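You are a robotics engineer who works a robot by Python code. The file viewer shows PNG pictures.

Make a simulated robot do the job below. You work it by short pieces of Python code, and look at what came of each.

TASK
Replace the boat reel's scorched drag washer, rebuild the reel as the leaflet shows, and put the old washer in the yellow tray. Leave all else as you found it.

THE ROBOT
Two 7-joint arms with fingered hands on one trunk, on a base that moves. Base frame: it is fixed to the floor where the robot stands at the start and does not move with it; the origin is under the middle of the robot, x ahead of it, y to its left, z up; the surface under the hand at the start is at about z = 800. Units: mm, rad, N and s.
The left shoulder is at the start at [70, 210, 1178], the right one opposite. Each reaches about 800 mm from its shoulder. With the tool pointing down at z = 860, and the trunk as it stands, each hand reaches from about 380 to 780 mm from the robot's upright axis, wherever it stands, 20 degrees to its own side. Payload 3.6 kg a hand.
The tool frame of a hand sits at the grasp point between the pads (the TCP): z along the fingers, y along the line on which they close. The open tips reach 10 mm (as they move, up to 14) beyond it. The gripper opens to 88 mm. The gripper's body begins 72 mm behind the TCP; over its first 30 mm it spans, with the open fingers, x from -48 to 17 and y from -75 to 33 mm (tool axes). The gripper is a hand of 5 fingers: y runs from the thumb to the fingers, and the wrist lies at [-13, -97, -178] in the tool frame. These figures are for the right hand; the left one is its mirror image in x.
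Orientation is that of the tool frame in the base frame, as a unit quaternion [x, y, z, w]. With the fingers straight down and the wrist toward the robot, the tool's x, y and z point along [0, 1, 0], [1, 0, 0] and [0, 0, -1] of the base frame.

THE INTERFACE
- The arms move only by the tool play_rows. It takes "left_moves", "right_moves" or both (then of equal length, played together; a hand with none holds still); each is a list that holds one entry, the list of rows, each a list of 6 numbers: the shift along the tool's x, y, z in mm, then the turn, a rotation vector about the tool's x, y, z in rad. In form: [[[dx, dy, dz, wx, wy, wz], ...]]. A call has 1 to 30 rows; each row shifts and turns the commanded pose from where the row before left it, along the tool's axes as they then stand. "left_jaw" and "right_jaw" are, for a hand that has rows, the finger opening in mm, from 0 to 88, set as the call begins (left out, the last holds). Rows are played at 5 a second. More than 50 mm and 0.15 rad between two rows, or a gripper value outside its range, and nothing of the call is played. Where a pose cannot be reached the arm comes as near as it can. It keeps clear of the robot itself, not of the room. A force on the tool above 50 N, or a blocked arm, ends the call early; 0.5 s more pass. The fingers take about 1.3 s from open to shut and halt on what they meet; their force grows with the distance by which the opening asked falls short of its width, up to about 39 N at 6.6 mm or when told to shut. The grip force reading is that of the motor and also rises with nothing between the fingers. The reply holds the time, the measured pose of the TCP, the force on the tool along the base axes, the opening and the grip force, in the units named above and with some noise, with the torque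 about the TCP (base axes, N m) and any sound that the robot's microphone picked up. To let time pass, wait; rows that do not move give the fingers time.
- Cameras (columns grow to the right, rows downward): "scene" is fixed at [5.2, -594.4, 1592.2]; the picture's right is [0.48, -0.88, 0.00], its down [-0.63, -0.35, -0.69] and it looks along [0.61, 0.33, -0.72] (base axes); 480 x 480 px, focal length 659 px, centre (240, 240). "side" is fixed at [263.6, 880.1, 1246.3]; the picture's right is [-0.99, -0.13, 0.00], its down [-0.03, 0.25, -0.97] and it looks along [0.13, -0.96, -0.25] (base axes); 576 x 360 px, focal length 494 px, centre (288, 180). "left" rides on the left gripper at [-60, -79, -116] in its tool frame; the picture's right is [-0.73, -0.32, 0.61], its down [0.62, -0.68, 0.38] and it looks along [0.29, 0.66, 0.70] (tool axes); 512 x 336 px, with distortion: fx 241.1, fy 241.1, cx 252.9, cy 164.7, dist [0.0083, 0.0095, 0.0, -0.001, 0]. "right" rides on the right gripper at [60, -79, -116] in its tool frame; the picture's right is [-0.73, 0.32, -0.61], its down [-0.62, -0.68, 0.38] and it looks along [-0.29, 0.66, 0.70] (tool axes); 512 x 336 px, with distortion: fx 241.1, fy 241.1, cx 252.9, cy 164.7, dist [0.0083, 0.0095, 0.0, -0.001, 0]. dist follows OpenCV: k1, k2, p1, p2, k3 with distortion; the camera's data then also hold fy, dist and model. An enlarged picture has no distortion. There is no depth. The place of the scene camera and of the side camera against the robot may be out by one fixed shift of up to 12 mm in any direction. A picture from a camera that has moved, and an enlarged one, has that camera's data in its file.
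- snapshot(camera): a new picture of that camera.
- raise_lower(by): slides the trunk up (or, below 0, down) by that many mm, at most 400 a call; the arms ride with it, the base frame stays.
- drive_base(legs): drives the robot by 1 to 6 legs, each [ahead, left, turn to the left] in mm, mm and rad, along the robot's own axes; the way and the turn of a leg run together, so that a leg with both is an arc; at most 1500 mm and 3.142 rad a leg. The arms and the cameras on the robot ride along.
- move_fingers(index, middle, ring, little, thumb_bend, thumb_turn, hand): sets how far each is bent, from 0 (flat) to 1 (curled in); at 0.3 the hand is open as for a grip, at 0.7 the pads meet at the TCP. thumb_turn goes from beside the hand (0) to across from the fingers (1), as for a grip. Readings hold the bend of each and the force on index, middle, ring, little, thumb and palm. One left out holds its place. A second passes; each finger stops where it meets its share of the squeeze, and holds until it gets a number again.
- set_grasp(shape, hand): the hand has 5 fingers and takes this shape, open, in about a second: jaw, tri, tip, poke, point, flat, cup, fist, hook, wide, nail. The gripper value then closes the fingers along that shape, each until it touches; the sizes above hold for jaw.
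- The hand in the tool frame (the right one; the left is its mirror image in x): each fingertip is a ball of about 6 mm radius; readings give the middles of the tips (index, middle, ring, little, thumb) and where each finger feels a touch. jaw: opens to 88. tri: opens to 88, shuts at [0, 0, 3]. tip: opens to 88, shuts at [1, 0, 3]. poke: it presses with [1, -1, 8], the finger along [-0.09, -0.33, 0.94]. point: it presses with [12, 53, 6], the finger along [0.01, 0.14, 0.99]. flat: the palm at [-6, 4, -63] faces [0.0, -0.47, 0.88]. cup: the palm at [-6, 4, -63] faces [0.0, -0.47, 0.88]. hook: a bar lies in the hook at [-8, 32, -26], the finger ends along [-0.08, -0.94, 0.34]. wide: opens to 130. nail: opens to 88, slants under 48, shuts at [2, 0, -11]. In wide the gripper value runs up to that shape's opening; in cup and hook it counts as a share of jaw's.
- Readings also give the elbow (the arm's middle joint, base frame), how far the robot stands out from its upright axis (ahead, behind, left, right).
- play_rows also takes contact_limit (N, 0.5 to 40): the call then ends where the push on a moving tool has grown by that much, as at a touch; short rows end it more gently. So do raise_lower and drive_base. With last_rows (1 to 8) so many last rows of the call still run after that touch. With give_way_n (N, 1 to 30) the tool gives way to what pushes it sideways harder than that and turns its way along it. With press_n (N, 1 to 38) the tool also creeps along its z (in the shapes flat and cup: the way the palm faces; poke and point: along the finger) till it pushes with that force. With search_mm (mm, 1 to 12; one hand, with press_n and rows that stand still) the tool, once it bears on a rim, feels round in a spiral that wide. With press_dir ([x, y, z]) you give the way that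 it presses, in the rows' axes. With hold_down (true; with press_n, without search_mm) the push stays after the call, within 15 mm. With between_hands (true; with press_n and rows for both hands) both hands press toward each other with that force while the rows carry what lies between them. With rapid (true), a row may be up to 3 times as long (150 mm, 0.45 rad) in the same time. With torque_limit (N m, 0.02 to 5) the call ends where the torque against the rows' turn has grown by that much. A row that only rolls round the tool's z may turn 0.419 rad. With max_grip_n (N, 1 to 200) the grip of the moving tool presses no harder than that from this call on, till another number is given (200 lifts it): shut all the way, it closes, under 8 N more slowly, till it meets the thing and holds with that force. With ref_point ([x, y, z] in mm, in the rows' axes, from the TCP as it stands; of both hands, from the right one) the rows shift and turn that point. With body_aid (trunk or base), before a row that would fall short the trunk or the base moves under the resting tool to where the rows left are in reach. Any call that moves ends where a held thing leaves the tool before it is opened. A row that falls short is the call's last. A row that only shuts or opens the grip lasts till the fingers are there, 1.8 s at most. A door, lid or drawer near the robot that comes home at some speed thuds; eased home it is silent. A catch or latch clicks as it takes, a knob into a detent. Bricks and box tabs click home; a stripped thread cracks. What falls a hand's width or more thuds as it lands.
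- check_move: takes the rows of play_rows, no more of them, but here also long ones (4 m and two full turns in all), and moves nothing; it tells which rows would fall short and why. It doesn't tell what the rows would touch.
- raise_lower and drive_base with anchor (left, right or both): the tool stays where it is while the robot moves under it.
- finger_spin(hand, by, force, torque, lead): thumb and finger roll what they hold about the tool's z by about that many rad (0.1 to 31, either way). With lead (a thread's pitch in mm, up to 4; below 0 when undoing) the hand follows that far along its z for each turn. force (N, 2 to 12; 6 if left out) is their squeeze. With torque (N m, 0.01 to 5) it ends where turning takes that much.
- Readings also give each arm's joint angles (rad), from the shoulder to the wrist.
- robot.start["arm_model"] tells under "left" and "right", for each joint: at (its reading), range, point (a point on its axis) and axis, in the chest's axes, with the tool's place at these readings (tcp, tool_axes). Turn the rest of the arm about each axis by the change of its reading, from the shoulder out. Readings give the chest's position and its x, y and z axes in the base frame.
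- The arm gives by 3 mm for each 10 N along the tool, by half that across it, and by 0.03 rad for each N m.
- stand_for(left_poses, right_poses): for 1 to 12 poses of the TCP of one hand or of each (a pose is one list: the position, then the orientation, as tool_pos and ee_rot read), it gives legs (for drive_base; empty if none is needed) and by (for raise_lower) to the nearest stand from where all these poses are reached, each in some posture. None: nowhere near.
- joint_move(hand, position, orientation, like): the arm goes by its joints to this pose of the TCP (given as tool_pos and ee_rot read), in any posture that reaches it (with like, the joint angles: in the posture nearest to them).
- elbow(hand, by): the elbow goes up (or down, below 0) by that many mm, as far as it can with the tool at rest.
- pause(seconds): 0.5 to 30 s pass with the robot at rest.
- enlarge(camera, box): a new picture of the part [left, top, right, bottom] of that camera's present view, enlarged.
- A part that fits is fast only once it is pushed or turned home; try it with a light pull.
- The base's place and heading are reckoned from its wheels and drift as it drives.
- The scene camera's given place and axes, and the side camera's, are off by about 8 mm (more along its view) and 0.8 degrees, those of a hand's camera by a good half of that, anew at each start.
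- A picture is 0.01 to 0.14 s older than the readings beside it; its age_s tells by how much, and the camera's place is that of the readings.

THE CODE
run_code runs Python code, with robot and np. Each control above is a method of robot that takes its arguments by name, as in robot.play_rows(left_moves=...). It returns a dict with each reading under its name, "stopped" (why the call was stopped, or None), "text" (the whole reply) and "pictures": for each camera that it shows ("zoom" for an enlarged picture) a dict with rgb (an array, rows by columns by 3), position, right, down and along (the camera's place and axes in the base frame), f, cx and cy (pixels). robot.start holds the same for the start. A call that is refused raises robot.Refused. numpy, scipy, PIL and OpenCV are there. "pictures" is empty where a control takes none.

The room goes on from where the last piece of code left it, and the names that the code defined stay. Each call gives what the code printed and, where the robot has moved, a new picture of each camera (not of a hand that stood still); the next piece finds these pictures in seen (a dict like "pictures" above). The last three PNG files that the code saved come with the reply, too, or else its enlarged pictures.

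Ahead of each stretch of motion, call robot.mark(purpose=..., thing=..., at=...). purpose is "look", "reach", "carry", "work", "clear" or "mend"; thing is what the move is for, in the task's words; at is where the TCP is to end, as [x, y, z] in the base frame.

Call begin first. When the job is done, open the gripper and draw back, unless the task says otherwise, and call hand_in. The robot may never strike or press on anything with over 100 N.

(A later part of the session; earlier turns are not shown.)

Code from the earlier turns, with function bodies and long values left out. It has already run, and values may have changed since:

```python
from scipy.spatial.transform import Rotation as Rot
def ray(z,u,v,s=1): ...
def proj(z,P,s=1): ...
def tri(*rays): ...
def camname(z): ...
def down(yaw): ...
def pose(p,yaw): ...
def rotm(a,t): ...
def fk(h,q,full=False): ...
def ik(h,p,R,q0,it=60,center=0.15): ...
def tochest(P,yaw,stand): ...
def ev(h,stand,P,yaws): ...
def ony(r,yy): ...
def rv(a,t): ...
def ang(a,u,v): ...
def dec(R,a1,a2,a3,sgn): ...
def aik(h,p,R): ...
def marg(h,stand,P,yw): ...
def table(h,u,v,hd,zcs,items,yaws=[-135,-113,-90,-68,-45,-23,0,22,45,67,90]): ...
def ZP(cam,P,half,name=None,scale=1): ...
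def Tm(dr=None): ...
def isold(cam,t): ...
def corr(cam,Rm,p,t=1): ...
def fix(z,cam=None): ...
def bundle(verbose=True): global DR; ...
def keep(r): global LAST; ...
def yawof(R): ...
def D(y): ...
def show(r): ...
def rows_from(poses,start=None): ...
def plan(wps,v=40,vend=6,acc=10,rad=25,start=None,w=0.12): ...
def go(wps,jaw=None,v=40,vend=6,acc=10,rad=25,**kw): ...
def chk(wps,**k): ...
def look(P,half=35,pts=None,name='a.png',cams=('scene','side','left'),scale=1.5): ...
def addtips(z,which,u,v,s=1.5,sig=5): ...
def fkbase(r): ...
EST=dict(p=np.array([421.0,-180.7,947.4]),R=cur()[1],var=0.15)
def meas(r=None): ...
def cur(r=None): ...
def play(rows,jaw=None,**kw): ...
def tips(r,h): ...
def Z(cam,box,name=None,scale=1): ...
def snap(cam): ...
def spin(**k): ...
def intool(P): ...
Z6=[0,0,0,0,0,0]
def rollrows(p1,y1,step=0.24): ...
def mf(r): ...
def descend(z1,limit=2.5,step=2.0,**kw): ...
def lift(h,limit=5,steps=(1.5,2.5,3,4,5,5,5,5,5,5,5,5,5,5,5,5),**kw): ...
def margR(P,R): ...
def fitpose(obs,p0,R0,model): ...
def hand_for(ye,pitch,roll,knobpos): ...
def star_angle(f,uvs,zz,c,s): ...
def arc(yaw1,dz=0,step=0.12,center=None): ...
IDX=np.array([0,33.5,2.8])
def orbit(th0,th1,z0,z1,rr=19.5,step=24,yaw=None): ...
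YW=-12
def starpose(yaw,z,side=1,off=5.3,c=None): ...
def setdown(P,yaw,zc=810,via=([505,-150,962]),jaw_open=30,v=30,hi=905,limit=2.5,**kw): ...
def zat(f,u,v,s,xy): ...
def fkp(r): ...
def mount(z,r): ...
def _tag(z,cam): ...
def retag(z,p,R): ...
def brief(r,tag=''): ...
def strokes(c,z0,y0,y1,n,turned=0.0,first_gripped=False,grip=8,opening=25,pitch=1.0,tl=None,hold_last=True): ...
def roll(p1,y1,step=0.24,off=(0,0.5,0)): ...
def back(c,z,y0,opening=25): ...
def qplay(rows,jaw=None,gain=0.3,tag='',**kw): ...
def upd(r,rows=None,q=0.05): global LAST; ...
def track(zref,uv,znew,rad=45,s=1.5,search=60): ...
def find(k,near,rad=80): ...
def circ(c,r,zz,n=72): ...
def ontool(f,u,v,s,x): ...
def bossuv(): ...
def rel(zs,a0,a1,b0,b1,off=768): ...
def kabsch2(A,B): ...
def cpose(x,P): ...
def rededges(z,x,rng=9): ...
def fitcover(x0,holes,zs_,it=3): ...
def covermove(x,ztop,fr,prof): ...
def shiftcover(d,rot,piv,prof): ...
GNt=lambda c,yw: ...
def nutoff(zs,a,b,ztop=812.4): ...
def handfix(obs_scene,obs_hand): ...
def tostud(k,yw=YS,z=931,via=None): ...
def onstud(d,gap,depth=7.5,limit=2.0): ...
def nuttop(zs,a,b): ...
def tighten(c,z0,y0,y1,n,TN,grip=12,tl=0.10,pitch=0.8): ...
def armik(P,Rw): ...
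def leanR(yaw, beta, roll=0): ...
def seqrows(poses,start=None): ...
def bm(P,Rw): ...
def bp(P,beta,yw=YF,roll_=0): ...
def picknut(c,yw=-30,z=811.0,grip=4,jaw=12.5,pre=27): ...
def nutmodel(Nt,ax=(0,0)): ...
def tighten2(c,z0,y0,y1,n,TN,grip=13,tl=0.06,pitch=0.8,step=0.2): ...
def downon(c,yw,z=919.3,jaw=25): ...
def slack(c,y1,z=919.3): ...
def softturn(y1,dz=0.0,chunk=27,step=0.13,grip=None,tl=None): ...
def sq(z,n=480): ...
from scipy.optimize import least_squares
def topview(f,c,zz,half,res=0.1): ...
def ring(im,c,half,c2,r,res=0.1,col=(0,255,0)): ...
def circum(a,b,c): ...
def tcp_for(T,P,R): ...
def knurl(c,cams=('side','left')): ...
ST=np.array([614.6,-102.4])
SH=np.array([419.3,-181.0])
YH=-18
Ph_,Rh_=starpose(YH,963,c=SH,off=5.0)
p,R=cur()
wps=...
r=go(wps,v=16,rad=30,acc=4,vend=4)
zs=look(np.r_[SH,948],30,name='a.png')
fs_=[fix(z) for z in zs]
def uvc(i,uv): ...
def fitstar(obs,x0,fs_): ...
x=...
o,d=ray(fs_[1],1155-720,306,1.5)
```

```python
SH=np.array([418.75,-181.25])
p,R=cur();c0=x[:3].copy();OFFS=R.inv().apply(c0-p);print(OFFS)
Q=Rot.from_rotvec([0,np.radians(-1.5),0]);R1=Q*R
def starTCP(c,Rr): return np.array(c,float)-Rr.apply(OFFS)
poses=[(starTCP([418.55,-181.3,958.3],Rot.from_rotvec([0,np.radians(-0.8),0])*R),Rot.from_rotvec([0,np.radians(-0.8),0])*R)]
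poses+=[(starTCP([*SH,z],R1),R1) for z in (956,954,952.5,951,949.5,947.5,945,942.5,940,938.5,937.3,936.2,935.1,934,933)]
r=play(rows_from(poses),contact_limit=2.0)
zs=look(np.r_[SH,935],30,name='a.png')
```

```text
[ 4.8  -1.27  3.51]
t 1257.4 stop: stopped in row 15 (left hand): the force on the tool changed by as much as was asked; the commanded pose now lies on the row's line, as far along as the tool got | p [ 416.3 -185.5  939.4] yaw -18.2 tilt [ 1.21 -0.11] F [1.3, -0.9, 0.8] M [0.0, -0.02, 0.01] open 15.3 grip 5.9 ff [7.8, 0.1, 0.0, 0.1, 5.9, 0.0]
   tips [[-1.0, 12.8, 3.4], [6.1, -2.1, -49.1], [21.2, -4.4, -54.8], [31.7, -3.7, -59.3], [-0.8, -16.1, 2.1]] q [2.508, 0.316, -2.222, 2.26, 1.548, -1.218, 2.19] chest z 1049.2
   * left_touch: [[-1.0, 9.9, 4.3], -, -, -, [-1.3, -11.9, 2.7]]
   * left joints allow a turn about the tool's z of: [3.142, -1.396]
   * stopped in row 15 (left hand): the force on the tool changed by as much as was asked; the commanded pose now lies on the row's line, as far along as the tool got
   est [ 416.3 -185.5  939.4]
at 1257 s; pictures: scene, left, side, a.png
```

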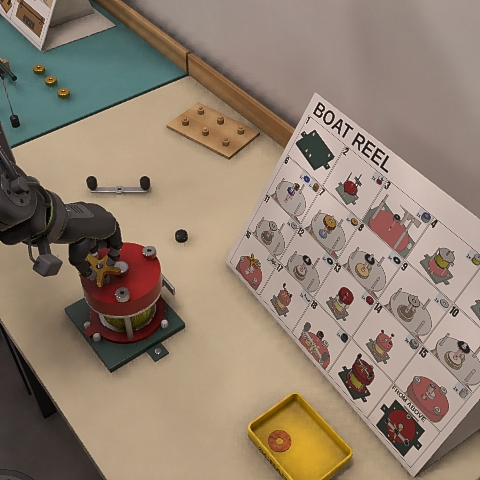

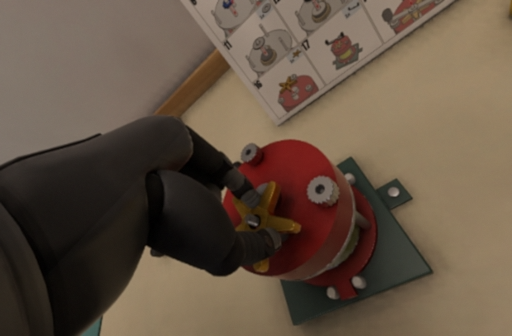

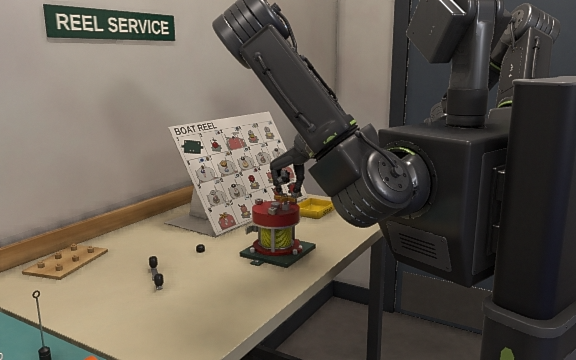

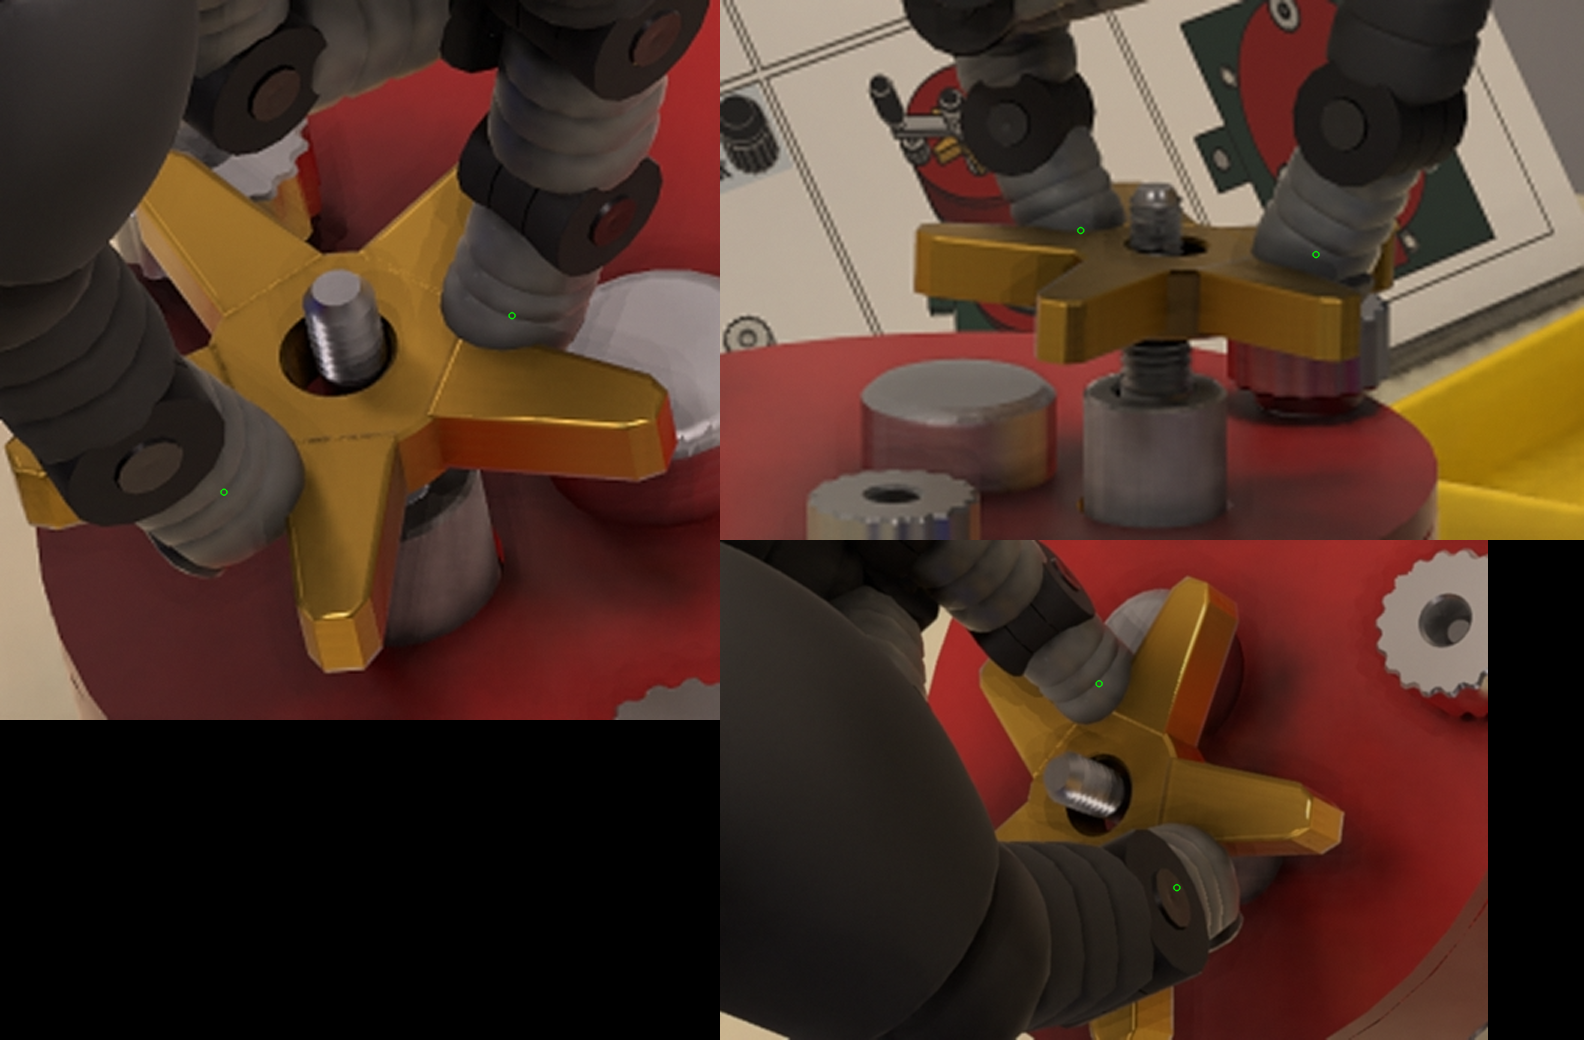

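```python
fs_=[fix(z) for z in zs]
x=fitstar([(0,None,(338,355)),(1,None,(1166,246)),(2,None,(1098,794)),(0,-1,(650,400)),(0,-2,(337,617)),(0,2,(17,455)),(1,1,(1052,299)),(1,2,(1342,297)),(1,0,(918,234)),(2,-1,(1190,584)),(2,-2,(1309,818)),(2,0,(985,672))],[419,-181,937,0,0,0],fs_)
print(tri(ray(fs_[0],337,287,1.5),ray(fs_[1],1156-720,188,1.5)))
```

```text
centre [ 417.48 -180.72  937.29] tilt deg [ 2.11 -2.15] spin -0.8770710657400482 hand cam off [-1.84 -0.92  1.45] res [ 0.  -0.6 -0.2  0.4 -0.2  0.6  0.2  0.3 -0.1 -0.4  0.4  0.3  0.5  0.1  0.3 -0.   0.6 -0.3  0.4  0.3 -0.3 -0.6  0.2 -0.9]
(array([ 418.63, -180.9 ,  944.21]), [0.12, 0.12])
at 1257 s; pictures: none, as the robot has not moved
```

```python
SH=np.array([418.65,-181.0])
p,R=cur();c0=x[:3].copy();OFFS=R.inv().apply(c0-p);print(OFFS)
def Qs(s): return Rot.from_rotvec(np.radians([-1.2*s,1.4*s,0]))
poses=[(starTCP(c0+[1.3*s,-0.4*s,-dz],Qs(s)*R),Qs(s)*R) for s,dz in ((0.5,0),(1,0.3),(1,1),(1,1.7),(1,2.4),(1,3.1),(1,3.8),(1,4.4))]
r=play(rows_from(poses),contact_limit=2.0)
zs=look(np.r_[SH,935],30,name='a.png')
```

```text
[ 4.9  -0.42  2.13]
t 1259.1 stop: stopped in row 6 (left hand): the force on the tool changed by as much as was asked; the commanded pose now lies on the row's line, as far along as the tool got | p [ 418.8 -186.5  937. ] yaw -18.4 tilt [ 0.11 -1.33] F [-0.5, -0.5, -0.5] M [0.01, 0.03, -0.01] open 15.2 grip 5.5 ff [6.6, 0.0, 0.0, 0.0, 7.4, 0.0]
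   tips [[-1.0, 12.8, 3.4], [6.1, -2.1, -49.1], [21.2, -4.4, -54.8], [31.7, -3.7, -59.3], [-0.8, -16.1, 2.1]] q [2.501, 0.34, -2.229, 2.269, 1.527, -1.199, 2.197] chest z 1049.2
   * left_touch: [[-0.8, 8.8, 4.2], -, -, -, [-0.6, -13.5, 2.5]]
   * left joints allow a turn about the tool's z of: [3.142, -1.396]
   * stopped in row 6 (left hand): the force on the tool changed by as much as was asked; the commanded pose now lies on the row's line, as far along as the tool got
   est [ 418.8 -186.5  937. ]
at 1259 s; pictures: scene, side, a.png
```

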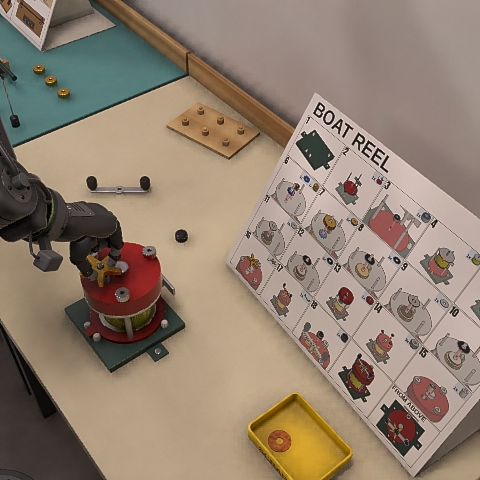

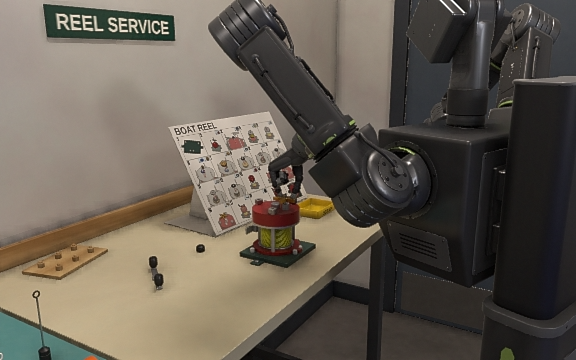

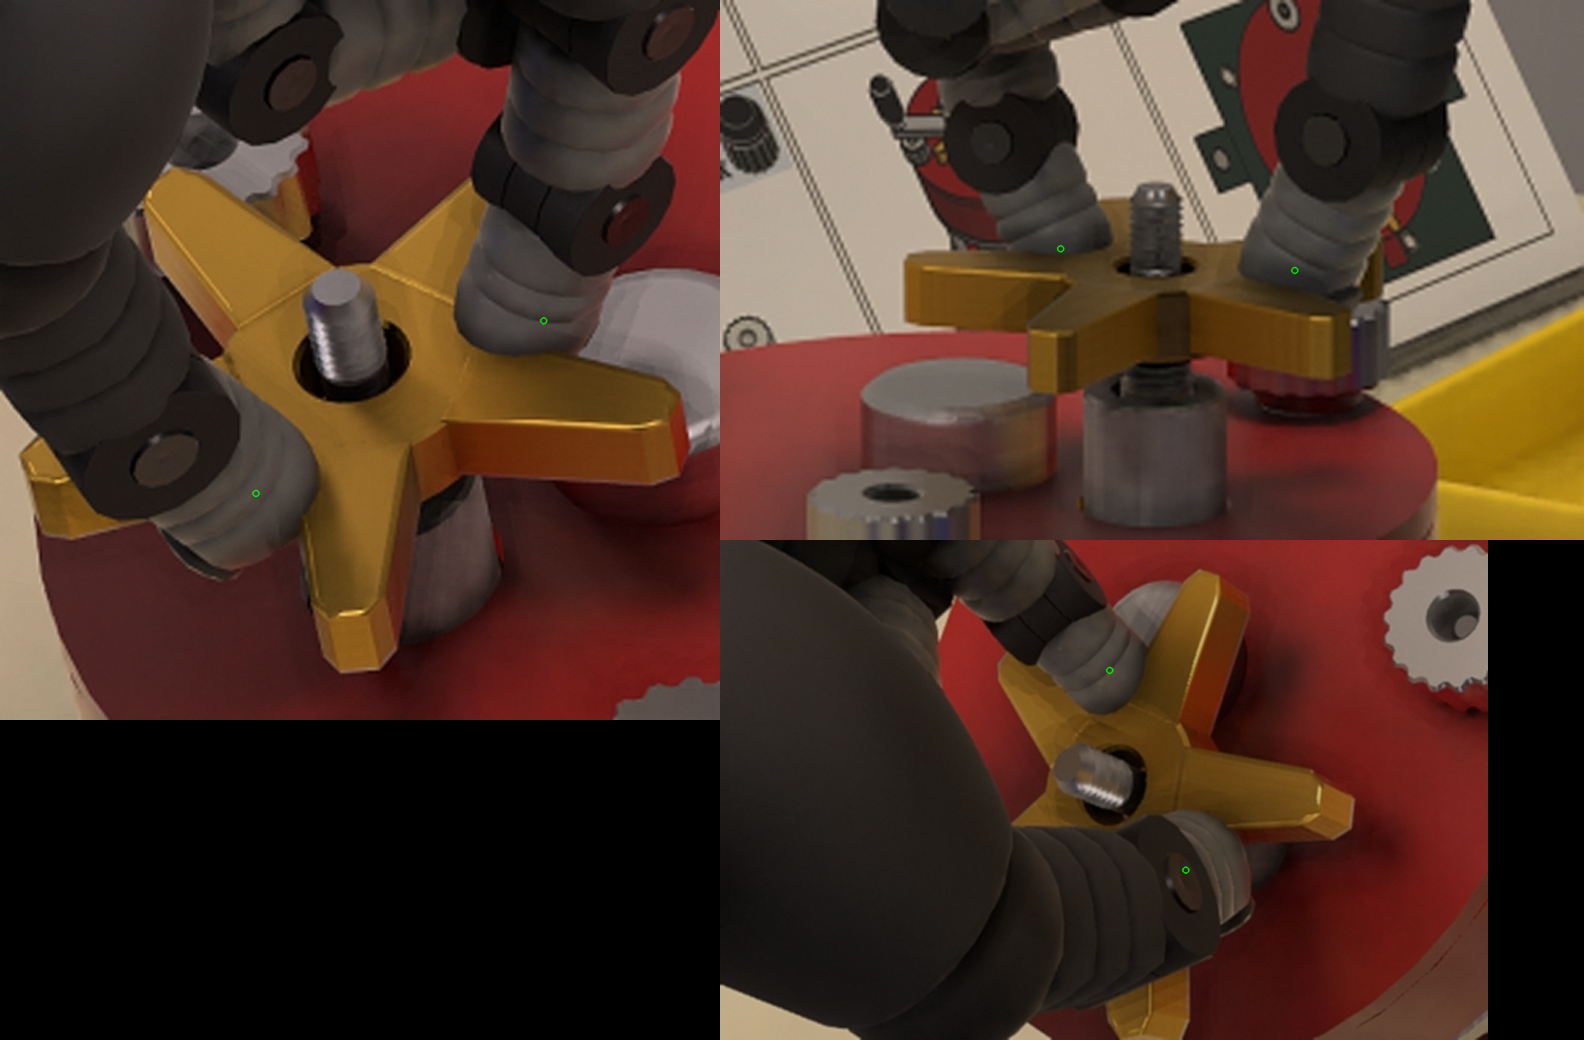

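```python
robot.mark(purpose='work',thing='star',at=[*map(float,SH),937.])
p,R=cur()
EST['p'][:2]=(np.r_[SH,0]-R.apply(OFFS))[:2]
rows=arc(-45,-0.6,step=0.11)
r=qplay(rows+[Z6],tag='start',gain=0,torque_limit=0.1)
if not r['stopped'] and np.linalg.norm(mf(r)[:2])<3:
    r=qplay(arc(-125,-0.3,step=0.14)+[Z6,Z6],tag='turn',gain=0,torque_limit=0.1)
print(r['left_fingertips'])
zs=look(np.r_[SH,932],32,name='a.png')
```

```text
start t 1260.6 p [ 417.4 -185.5  936.9] yaw -45 F [-0.8 -0.9  2.6] Mz 0.01 open 15.8 ff [6.9, 0.0, 7.3]  
turn t 1263.2 p [ 415.5 -178.8  936.5] yaw -125 F [-2.44 -1.1  -0.44] Mz -0.01 open 15.9 ff [7.5, 0.1, 6.0]  
[[-0.3, 14.2, 3.2], [6.1, -2.1, -49.1], [21.2, -4.4, -54.8], [31.7, -3.7, -59.3], [-0.6, -15.4, 2.0]]
at 1263 s; pictures: scene, left, side, a.png
```

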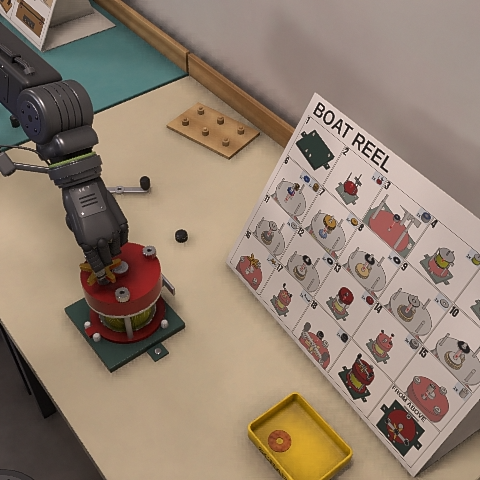

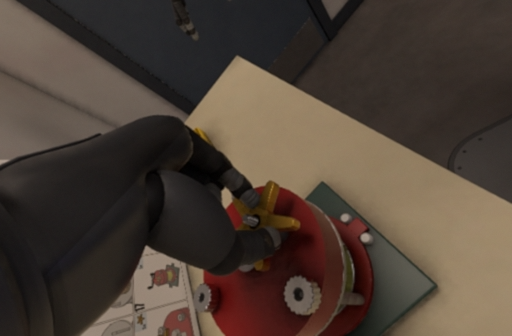

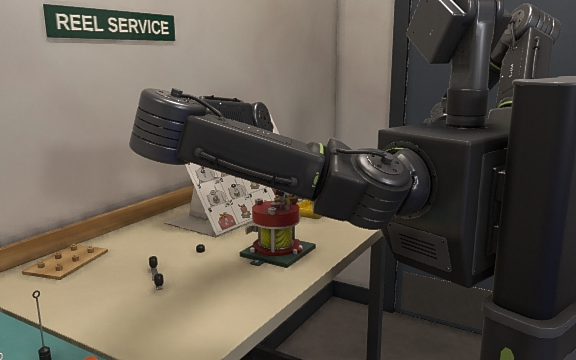

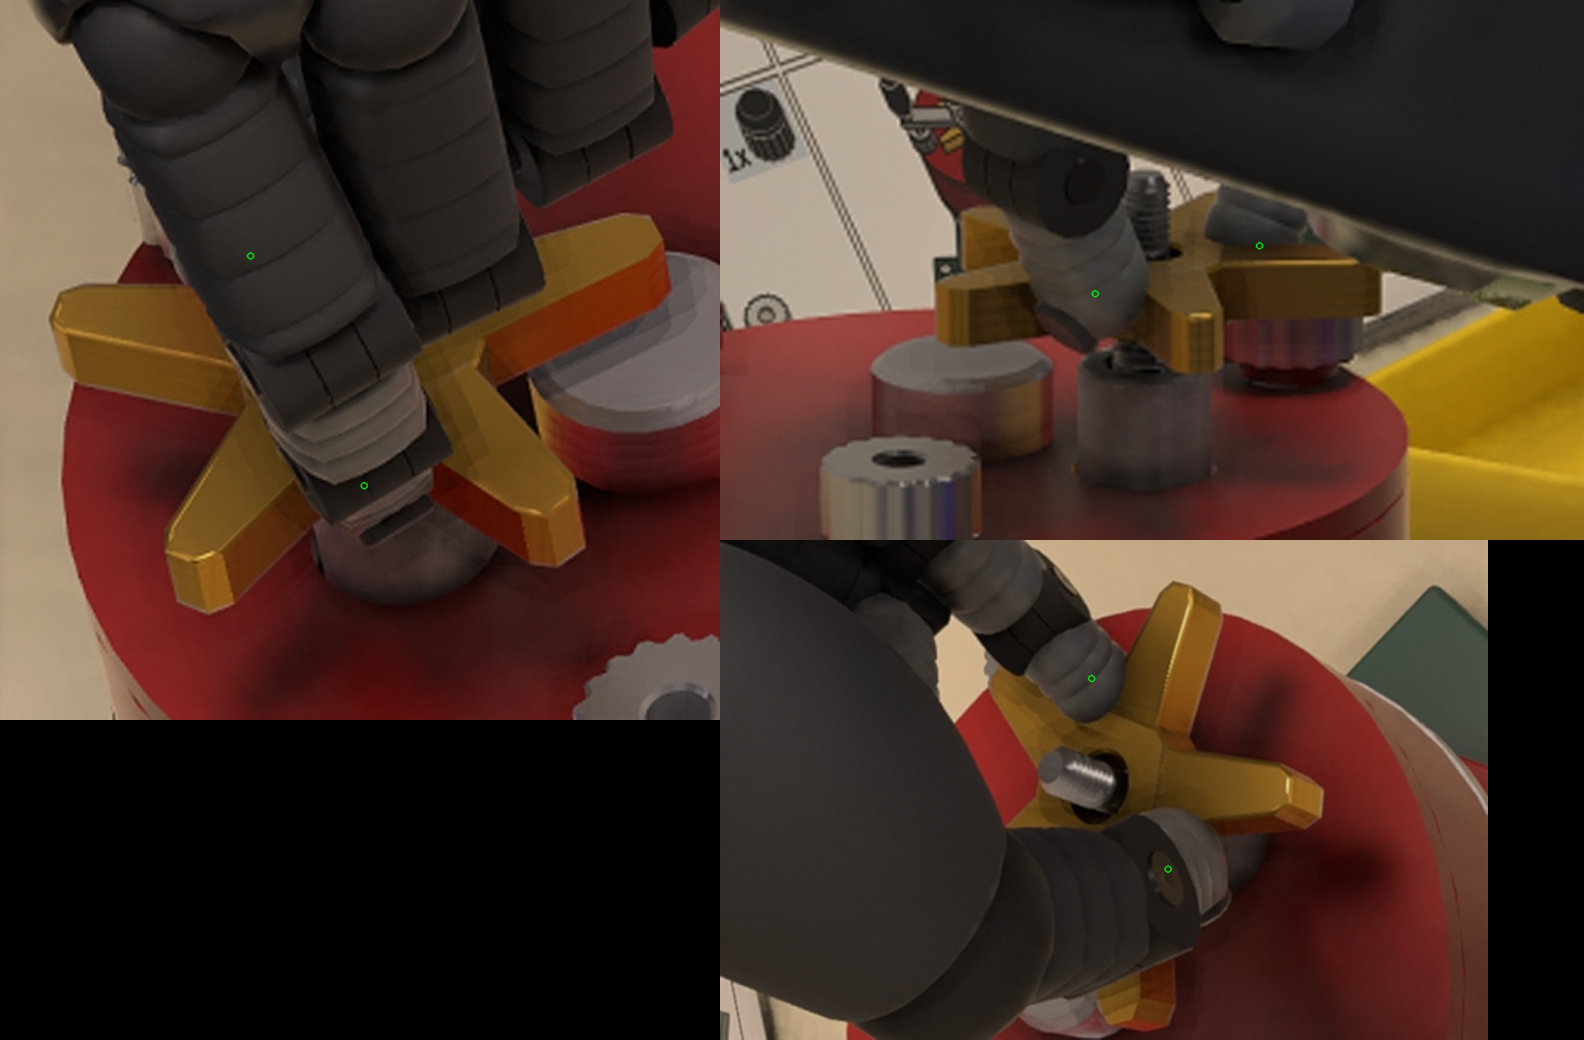

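```python
print(IDX,YW)
r=qplay([Z6,Z6,[0,-2,0,0,0,0],[0,-4,0.3,0,0,0],[0,-4,0.4,0,0,0],[0,-2.5,0.3,0,0,0],Z6],jaw=55,tag='open',gain=0.3)
print(r['left_fingertips'])
zs=look(np.r_[SH,932],36,name='a.png')
```

```text
[ 0.  33.5  2.8] -12
open t 1266.1 p [ 421.7 -170.   936. ] yaw -125 F [-0.2  0.1  0.3] Mz -0.02 open 56.8 ff [0.1, 0.0, 0.0]  
[[0.2, 34.1, 3.6], [6.8, -2.9, -38.5], [20.8, -5.5, -46.6], [31.2, -7.9, -50.5], [0.1, -33.8, 2.6]]
at 1266 s; pictures: scene, left, side, a.png
```

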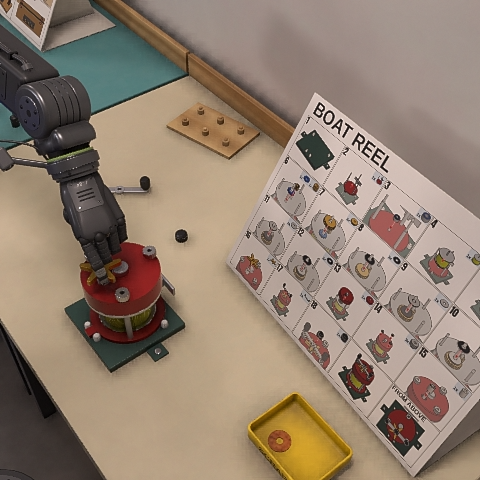

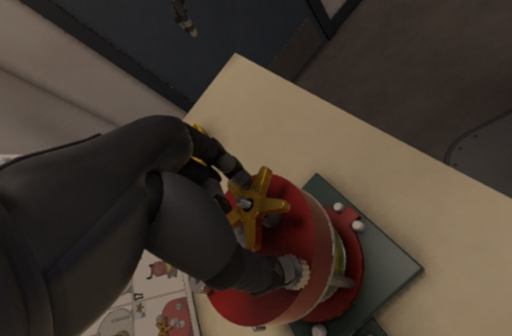

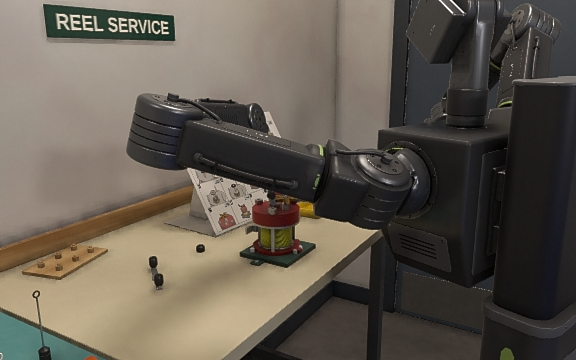

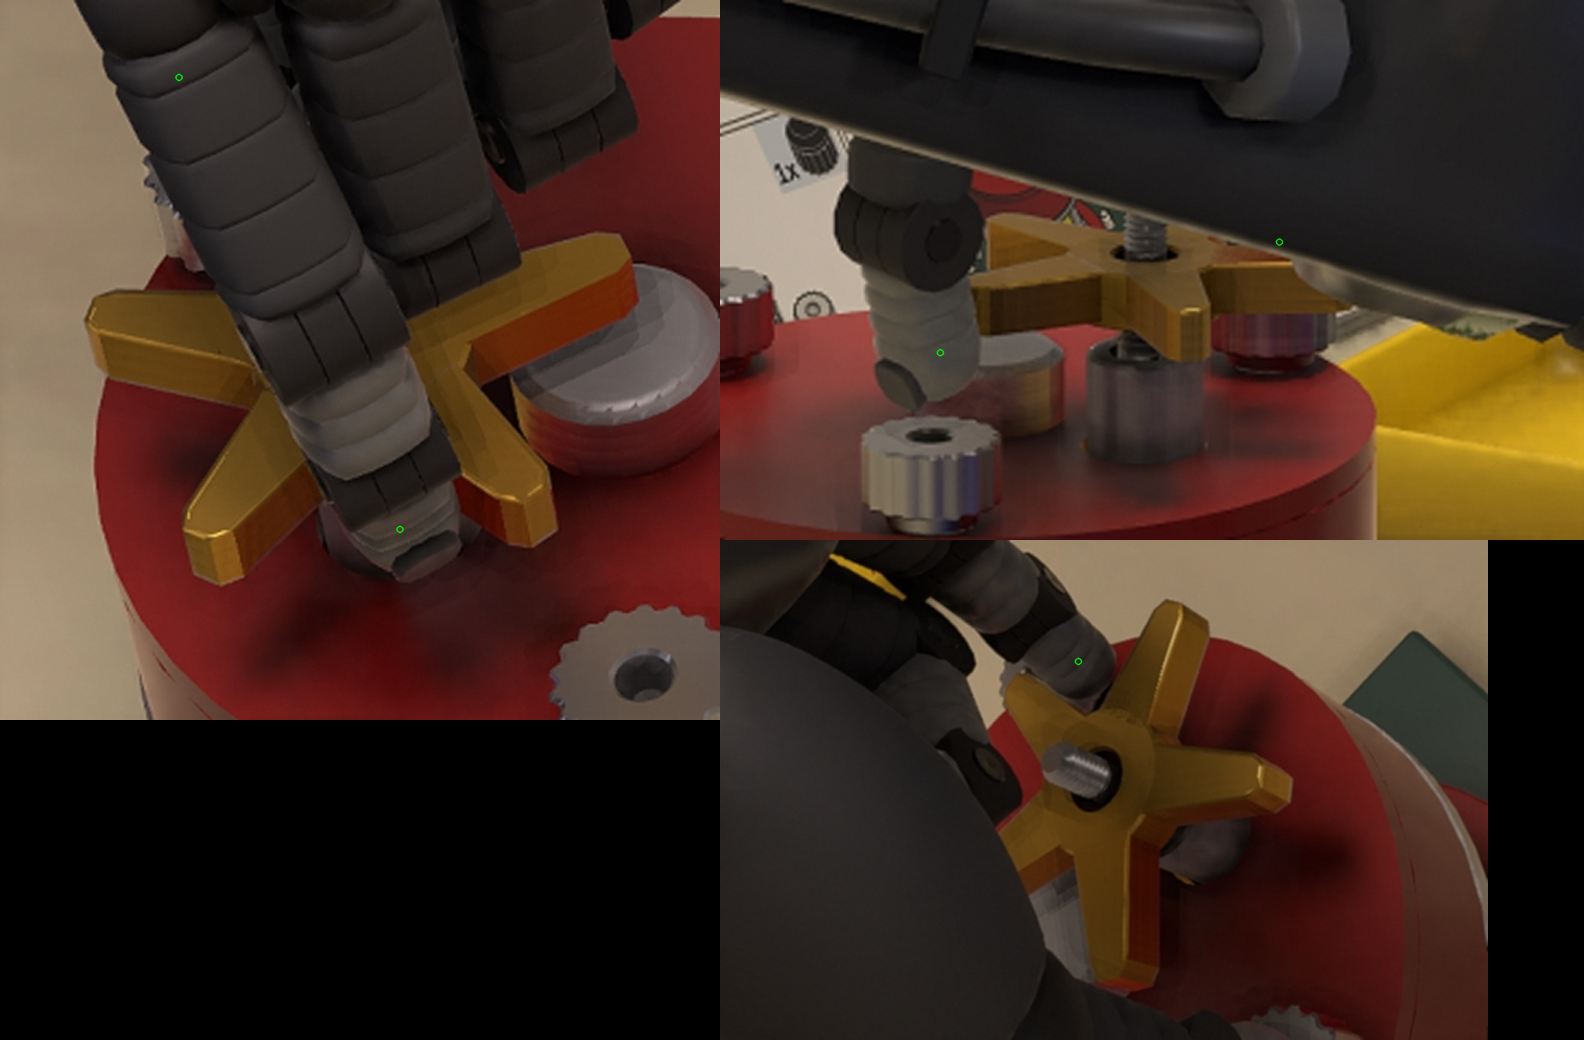

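```python
IDX=np.array([0,34.0,3.2]);YW=-15
p,R=cur();I=p+R.apply(IDX);d=I[:2]-SH;th0=np.degrees(np.arctan2(d[1],d[0]));r0=np.linalg.norm(d);print(I,th0,r0)
def orb(th0,th1,z0,z1,r0=20.5,rr=20.5,y0=None,y1=None,step=22):
    n=int(np.ceil(abs(th1-th0)/step))+1;s=np.r_[0.5,np.ones(n-2),0.5];s=np.cumsum(s)/s.sum();out=[]
    y0=YW if y0 is None else y0;y1=YW if y1 is None else y1
    for k,t in enumerate(s):
        a=np.radians(th0+(th1-th0)*t);rad=rr+(r0-rr)*max(0,1-(k+1)/2.5);Rr=D(y0+(y1-y0)*t)
        out.append((np.r_[SH+rad*np.array([np.cos(a),np.sin(a)]),z0+(z1-z0)*min(1,t)]-Rr.apply(IDX),Rr))
    return out
rows=rows_from(orb(th0,th0-360,I[2]-0.5,931.3,r0=r0,y0=yawof(R),y1=YW))
print(len(rows),robot.check_move(left_moves=[rows])['text'][:60])
robot.mark(purpose='work',thing='star',at=[*map(float,SH),933.])
r=qplay(rows+[Z6],tag='orbit',contact_limit=4.5);TH=th0-360
zs=look(np.r_[SH,932],36,name='a.png')
```

```text
[ 402.17 -196.77  932.66] -136.26272382296656 22.806114040835382
18 every row is in reach
left fingertips at the last pose, as n
orbit t 1272.8 p [ 371.1 -186.4  935.5] yaw -15 F [ 1.7 -1.6  0.7] Mz -0.06 open 55.6 ff [1.6, 0.1, 0.0]
at 1273 s; pictures: scene, left, side, a.png
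```

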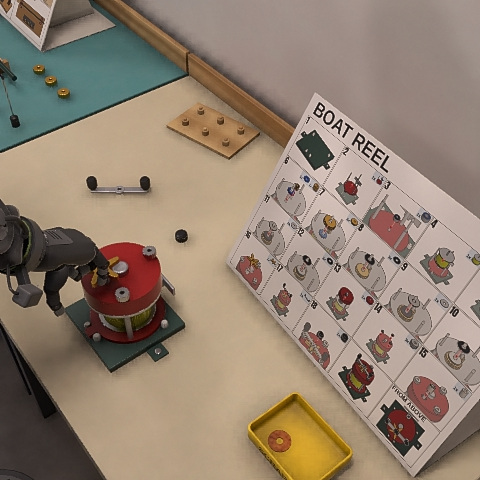

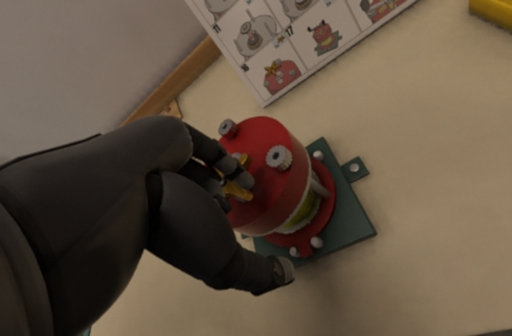

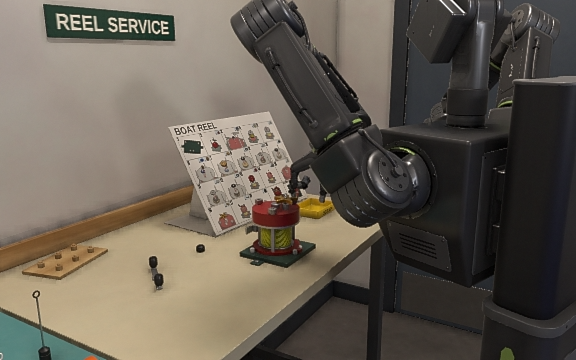

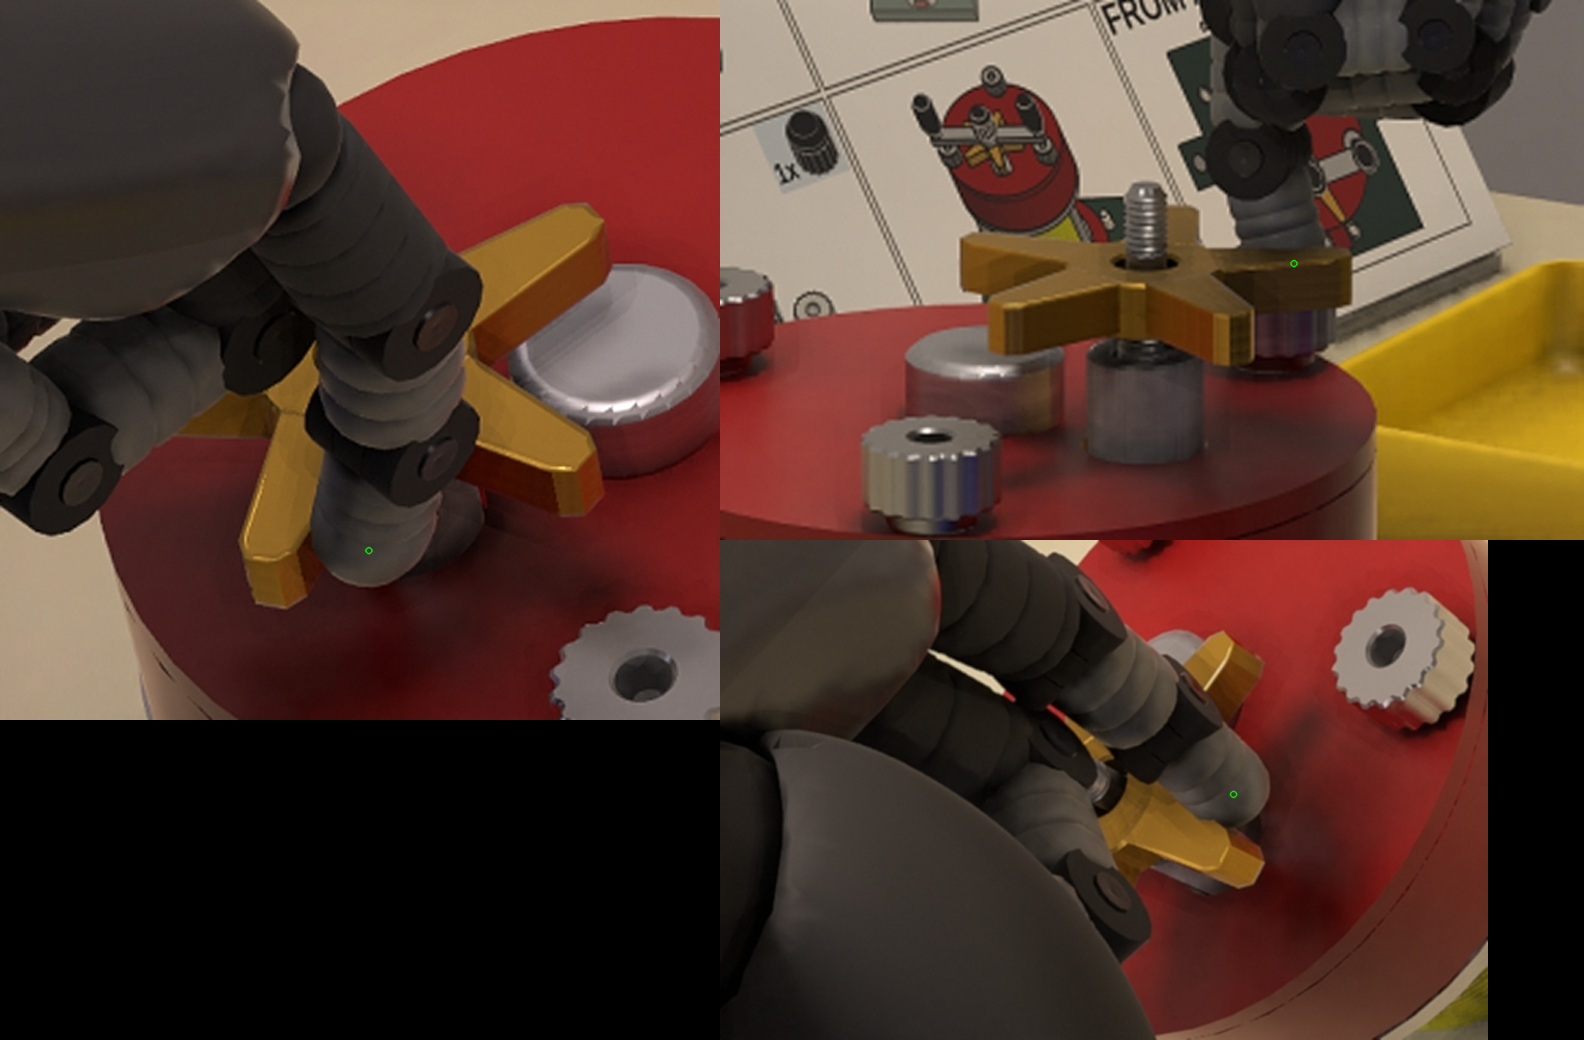

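```python
rows=rows_from(orb(TH,TH-700,931.3,929.4,step=25));print(len(rows))
r=qplay(rows+[Z6],tag='orbit');TH-=700
zs=look(np.r_[SH,930],36,name='a.png')
```

```text
29
orbit t 1279.4 p [ 377.5 -190.2  931.6] yaw -15 F [ 1.8 -1.4  0.3] Mz -0.02 open 57.5 ff [1.9, 0.0, 0.0]
at 1280 s; pictures: scene, left, side, a.png
```

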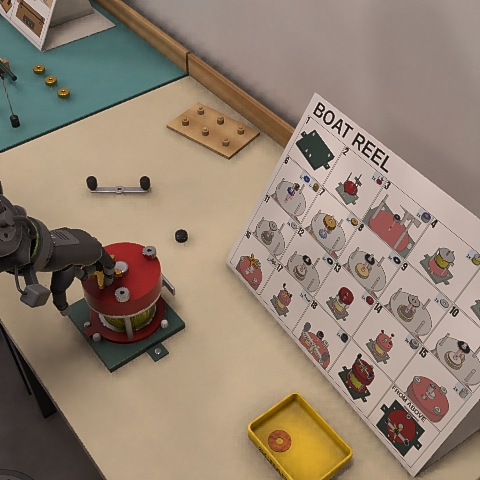

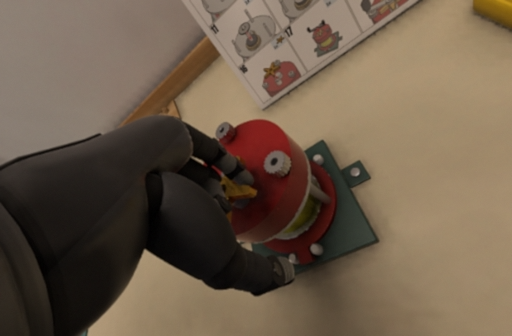

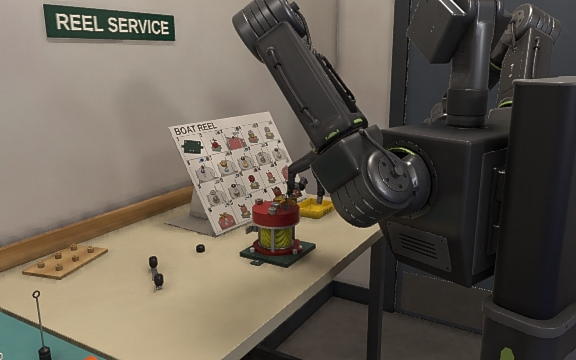

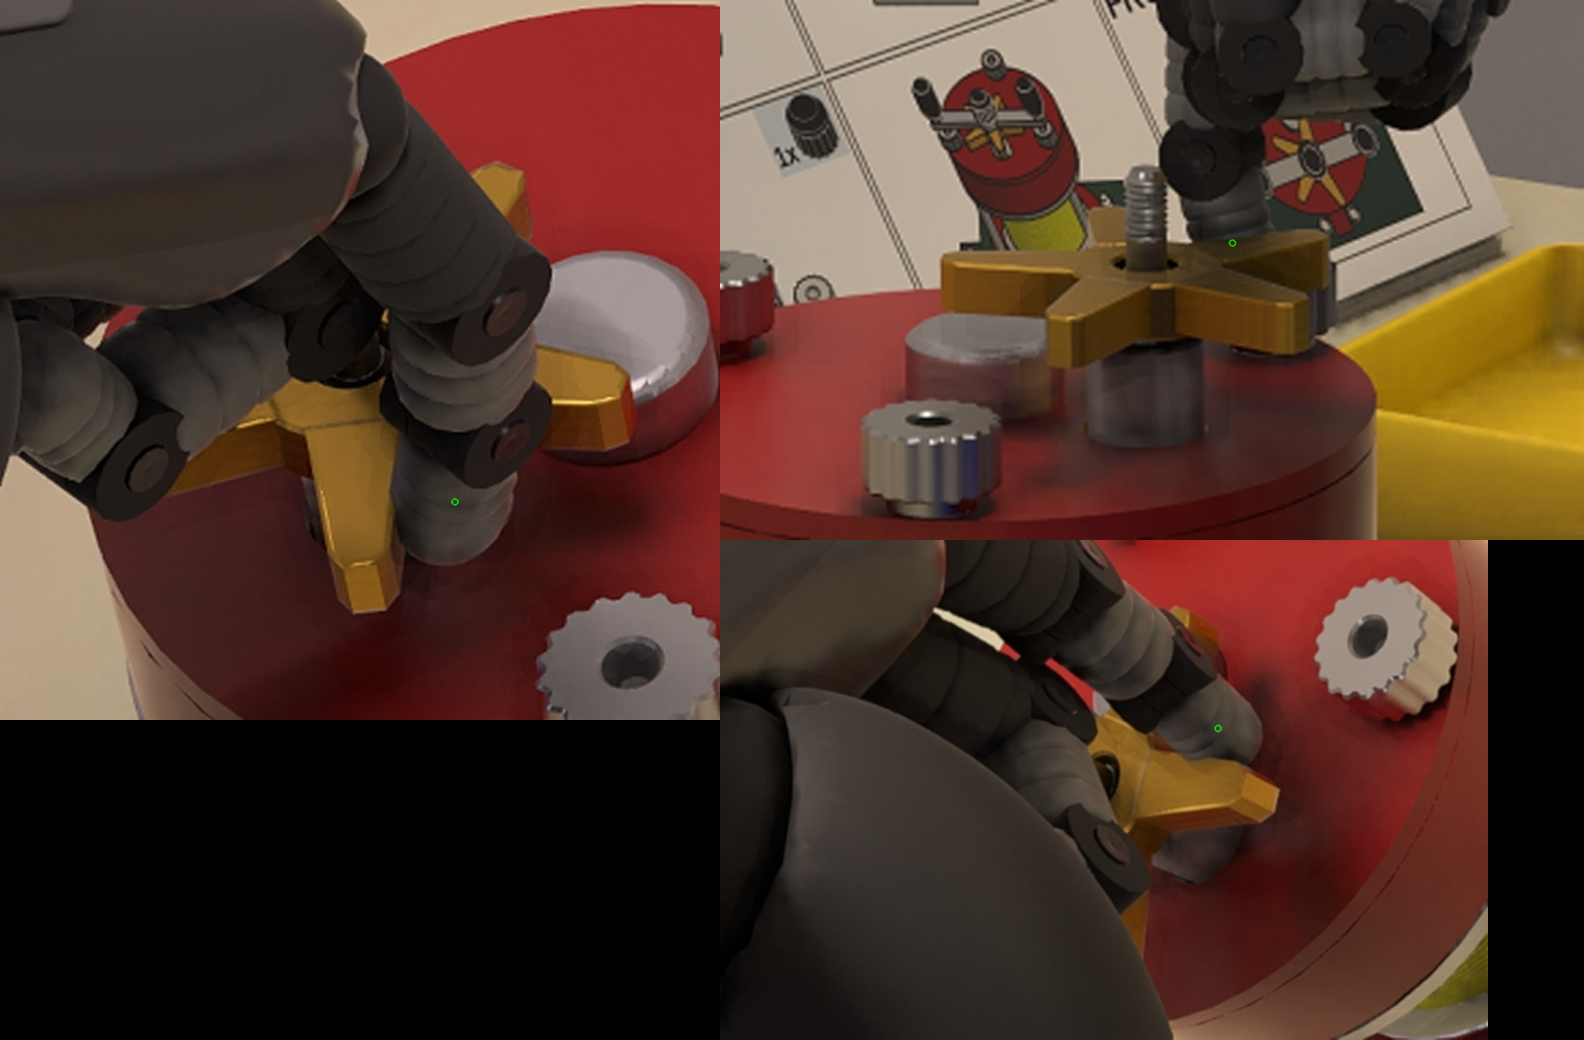

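```python
def idxpose(th,z,rr=20.5): 
    a=np.radians(th);return (np.r_[SH+rr*np.array([np.cos(a),np.sin(a)]),z]-D(YW).apply(IDX),D(YW))
r=qplay(rows_from([idxpose(TH+5,929.4)])+[Z6],tag='ease');TH+=5
rows=rows_from(orb(TH,TH-400,929.4,928.3,step=14.5));print(len(rows))
r=qplay(rows,tag='orbit',contact_limit=3.6)
p,R=cur();I=p+R.apply(IDX);d=I[:2]-SH;print(I,np.degrees(np.arctan2(d[1],d[0])),np.linalg.norm(d),TH%360)
zs=look(np.r_[SH,930],36,name='a.png')
```

```text
ease t 1280.6 p [ 379.3 -190.8  931.6] yaw -15 F [-0.9 -0.6  0. ] Mz -0.06 open 54.0 ff [0.4, 0.0, 0.1]  
29
orbit t 1285.7 p [ 405.4 -184.5  932.2] yaw -14 F [1.2 0.8 0.7] Mz 0.06 open 60.2 ff [2.6, 0.0, 0.0] stopped in row 22 (left hand): the force on the tool changed by as much as was asked; the commanded pose now lies on the row's line, as far along as the tool got 
[ 438.33 -192.94  929.  ] -31.248737471102274 23.025076520089712 248.73727617703344
at 1286 s; pictures: scene, left, side, a.png
```

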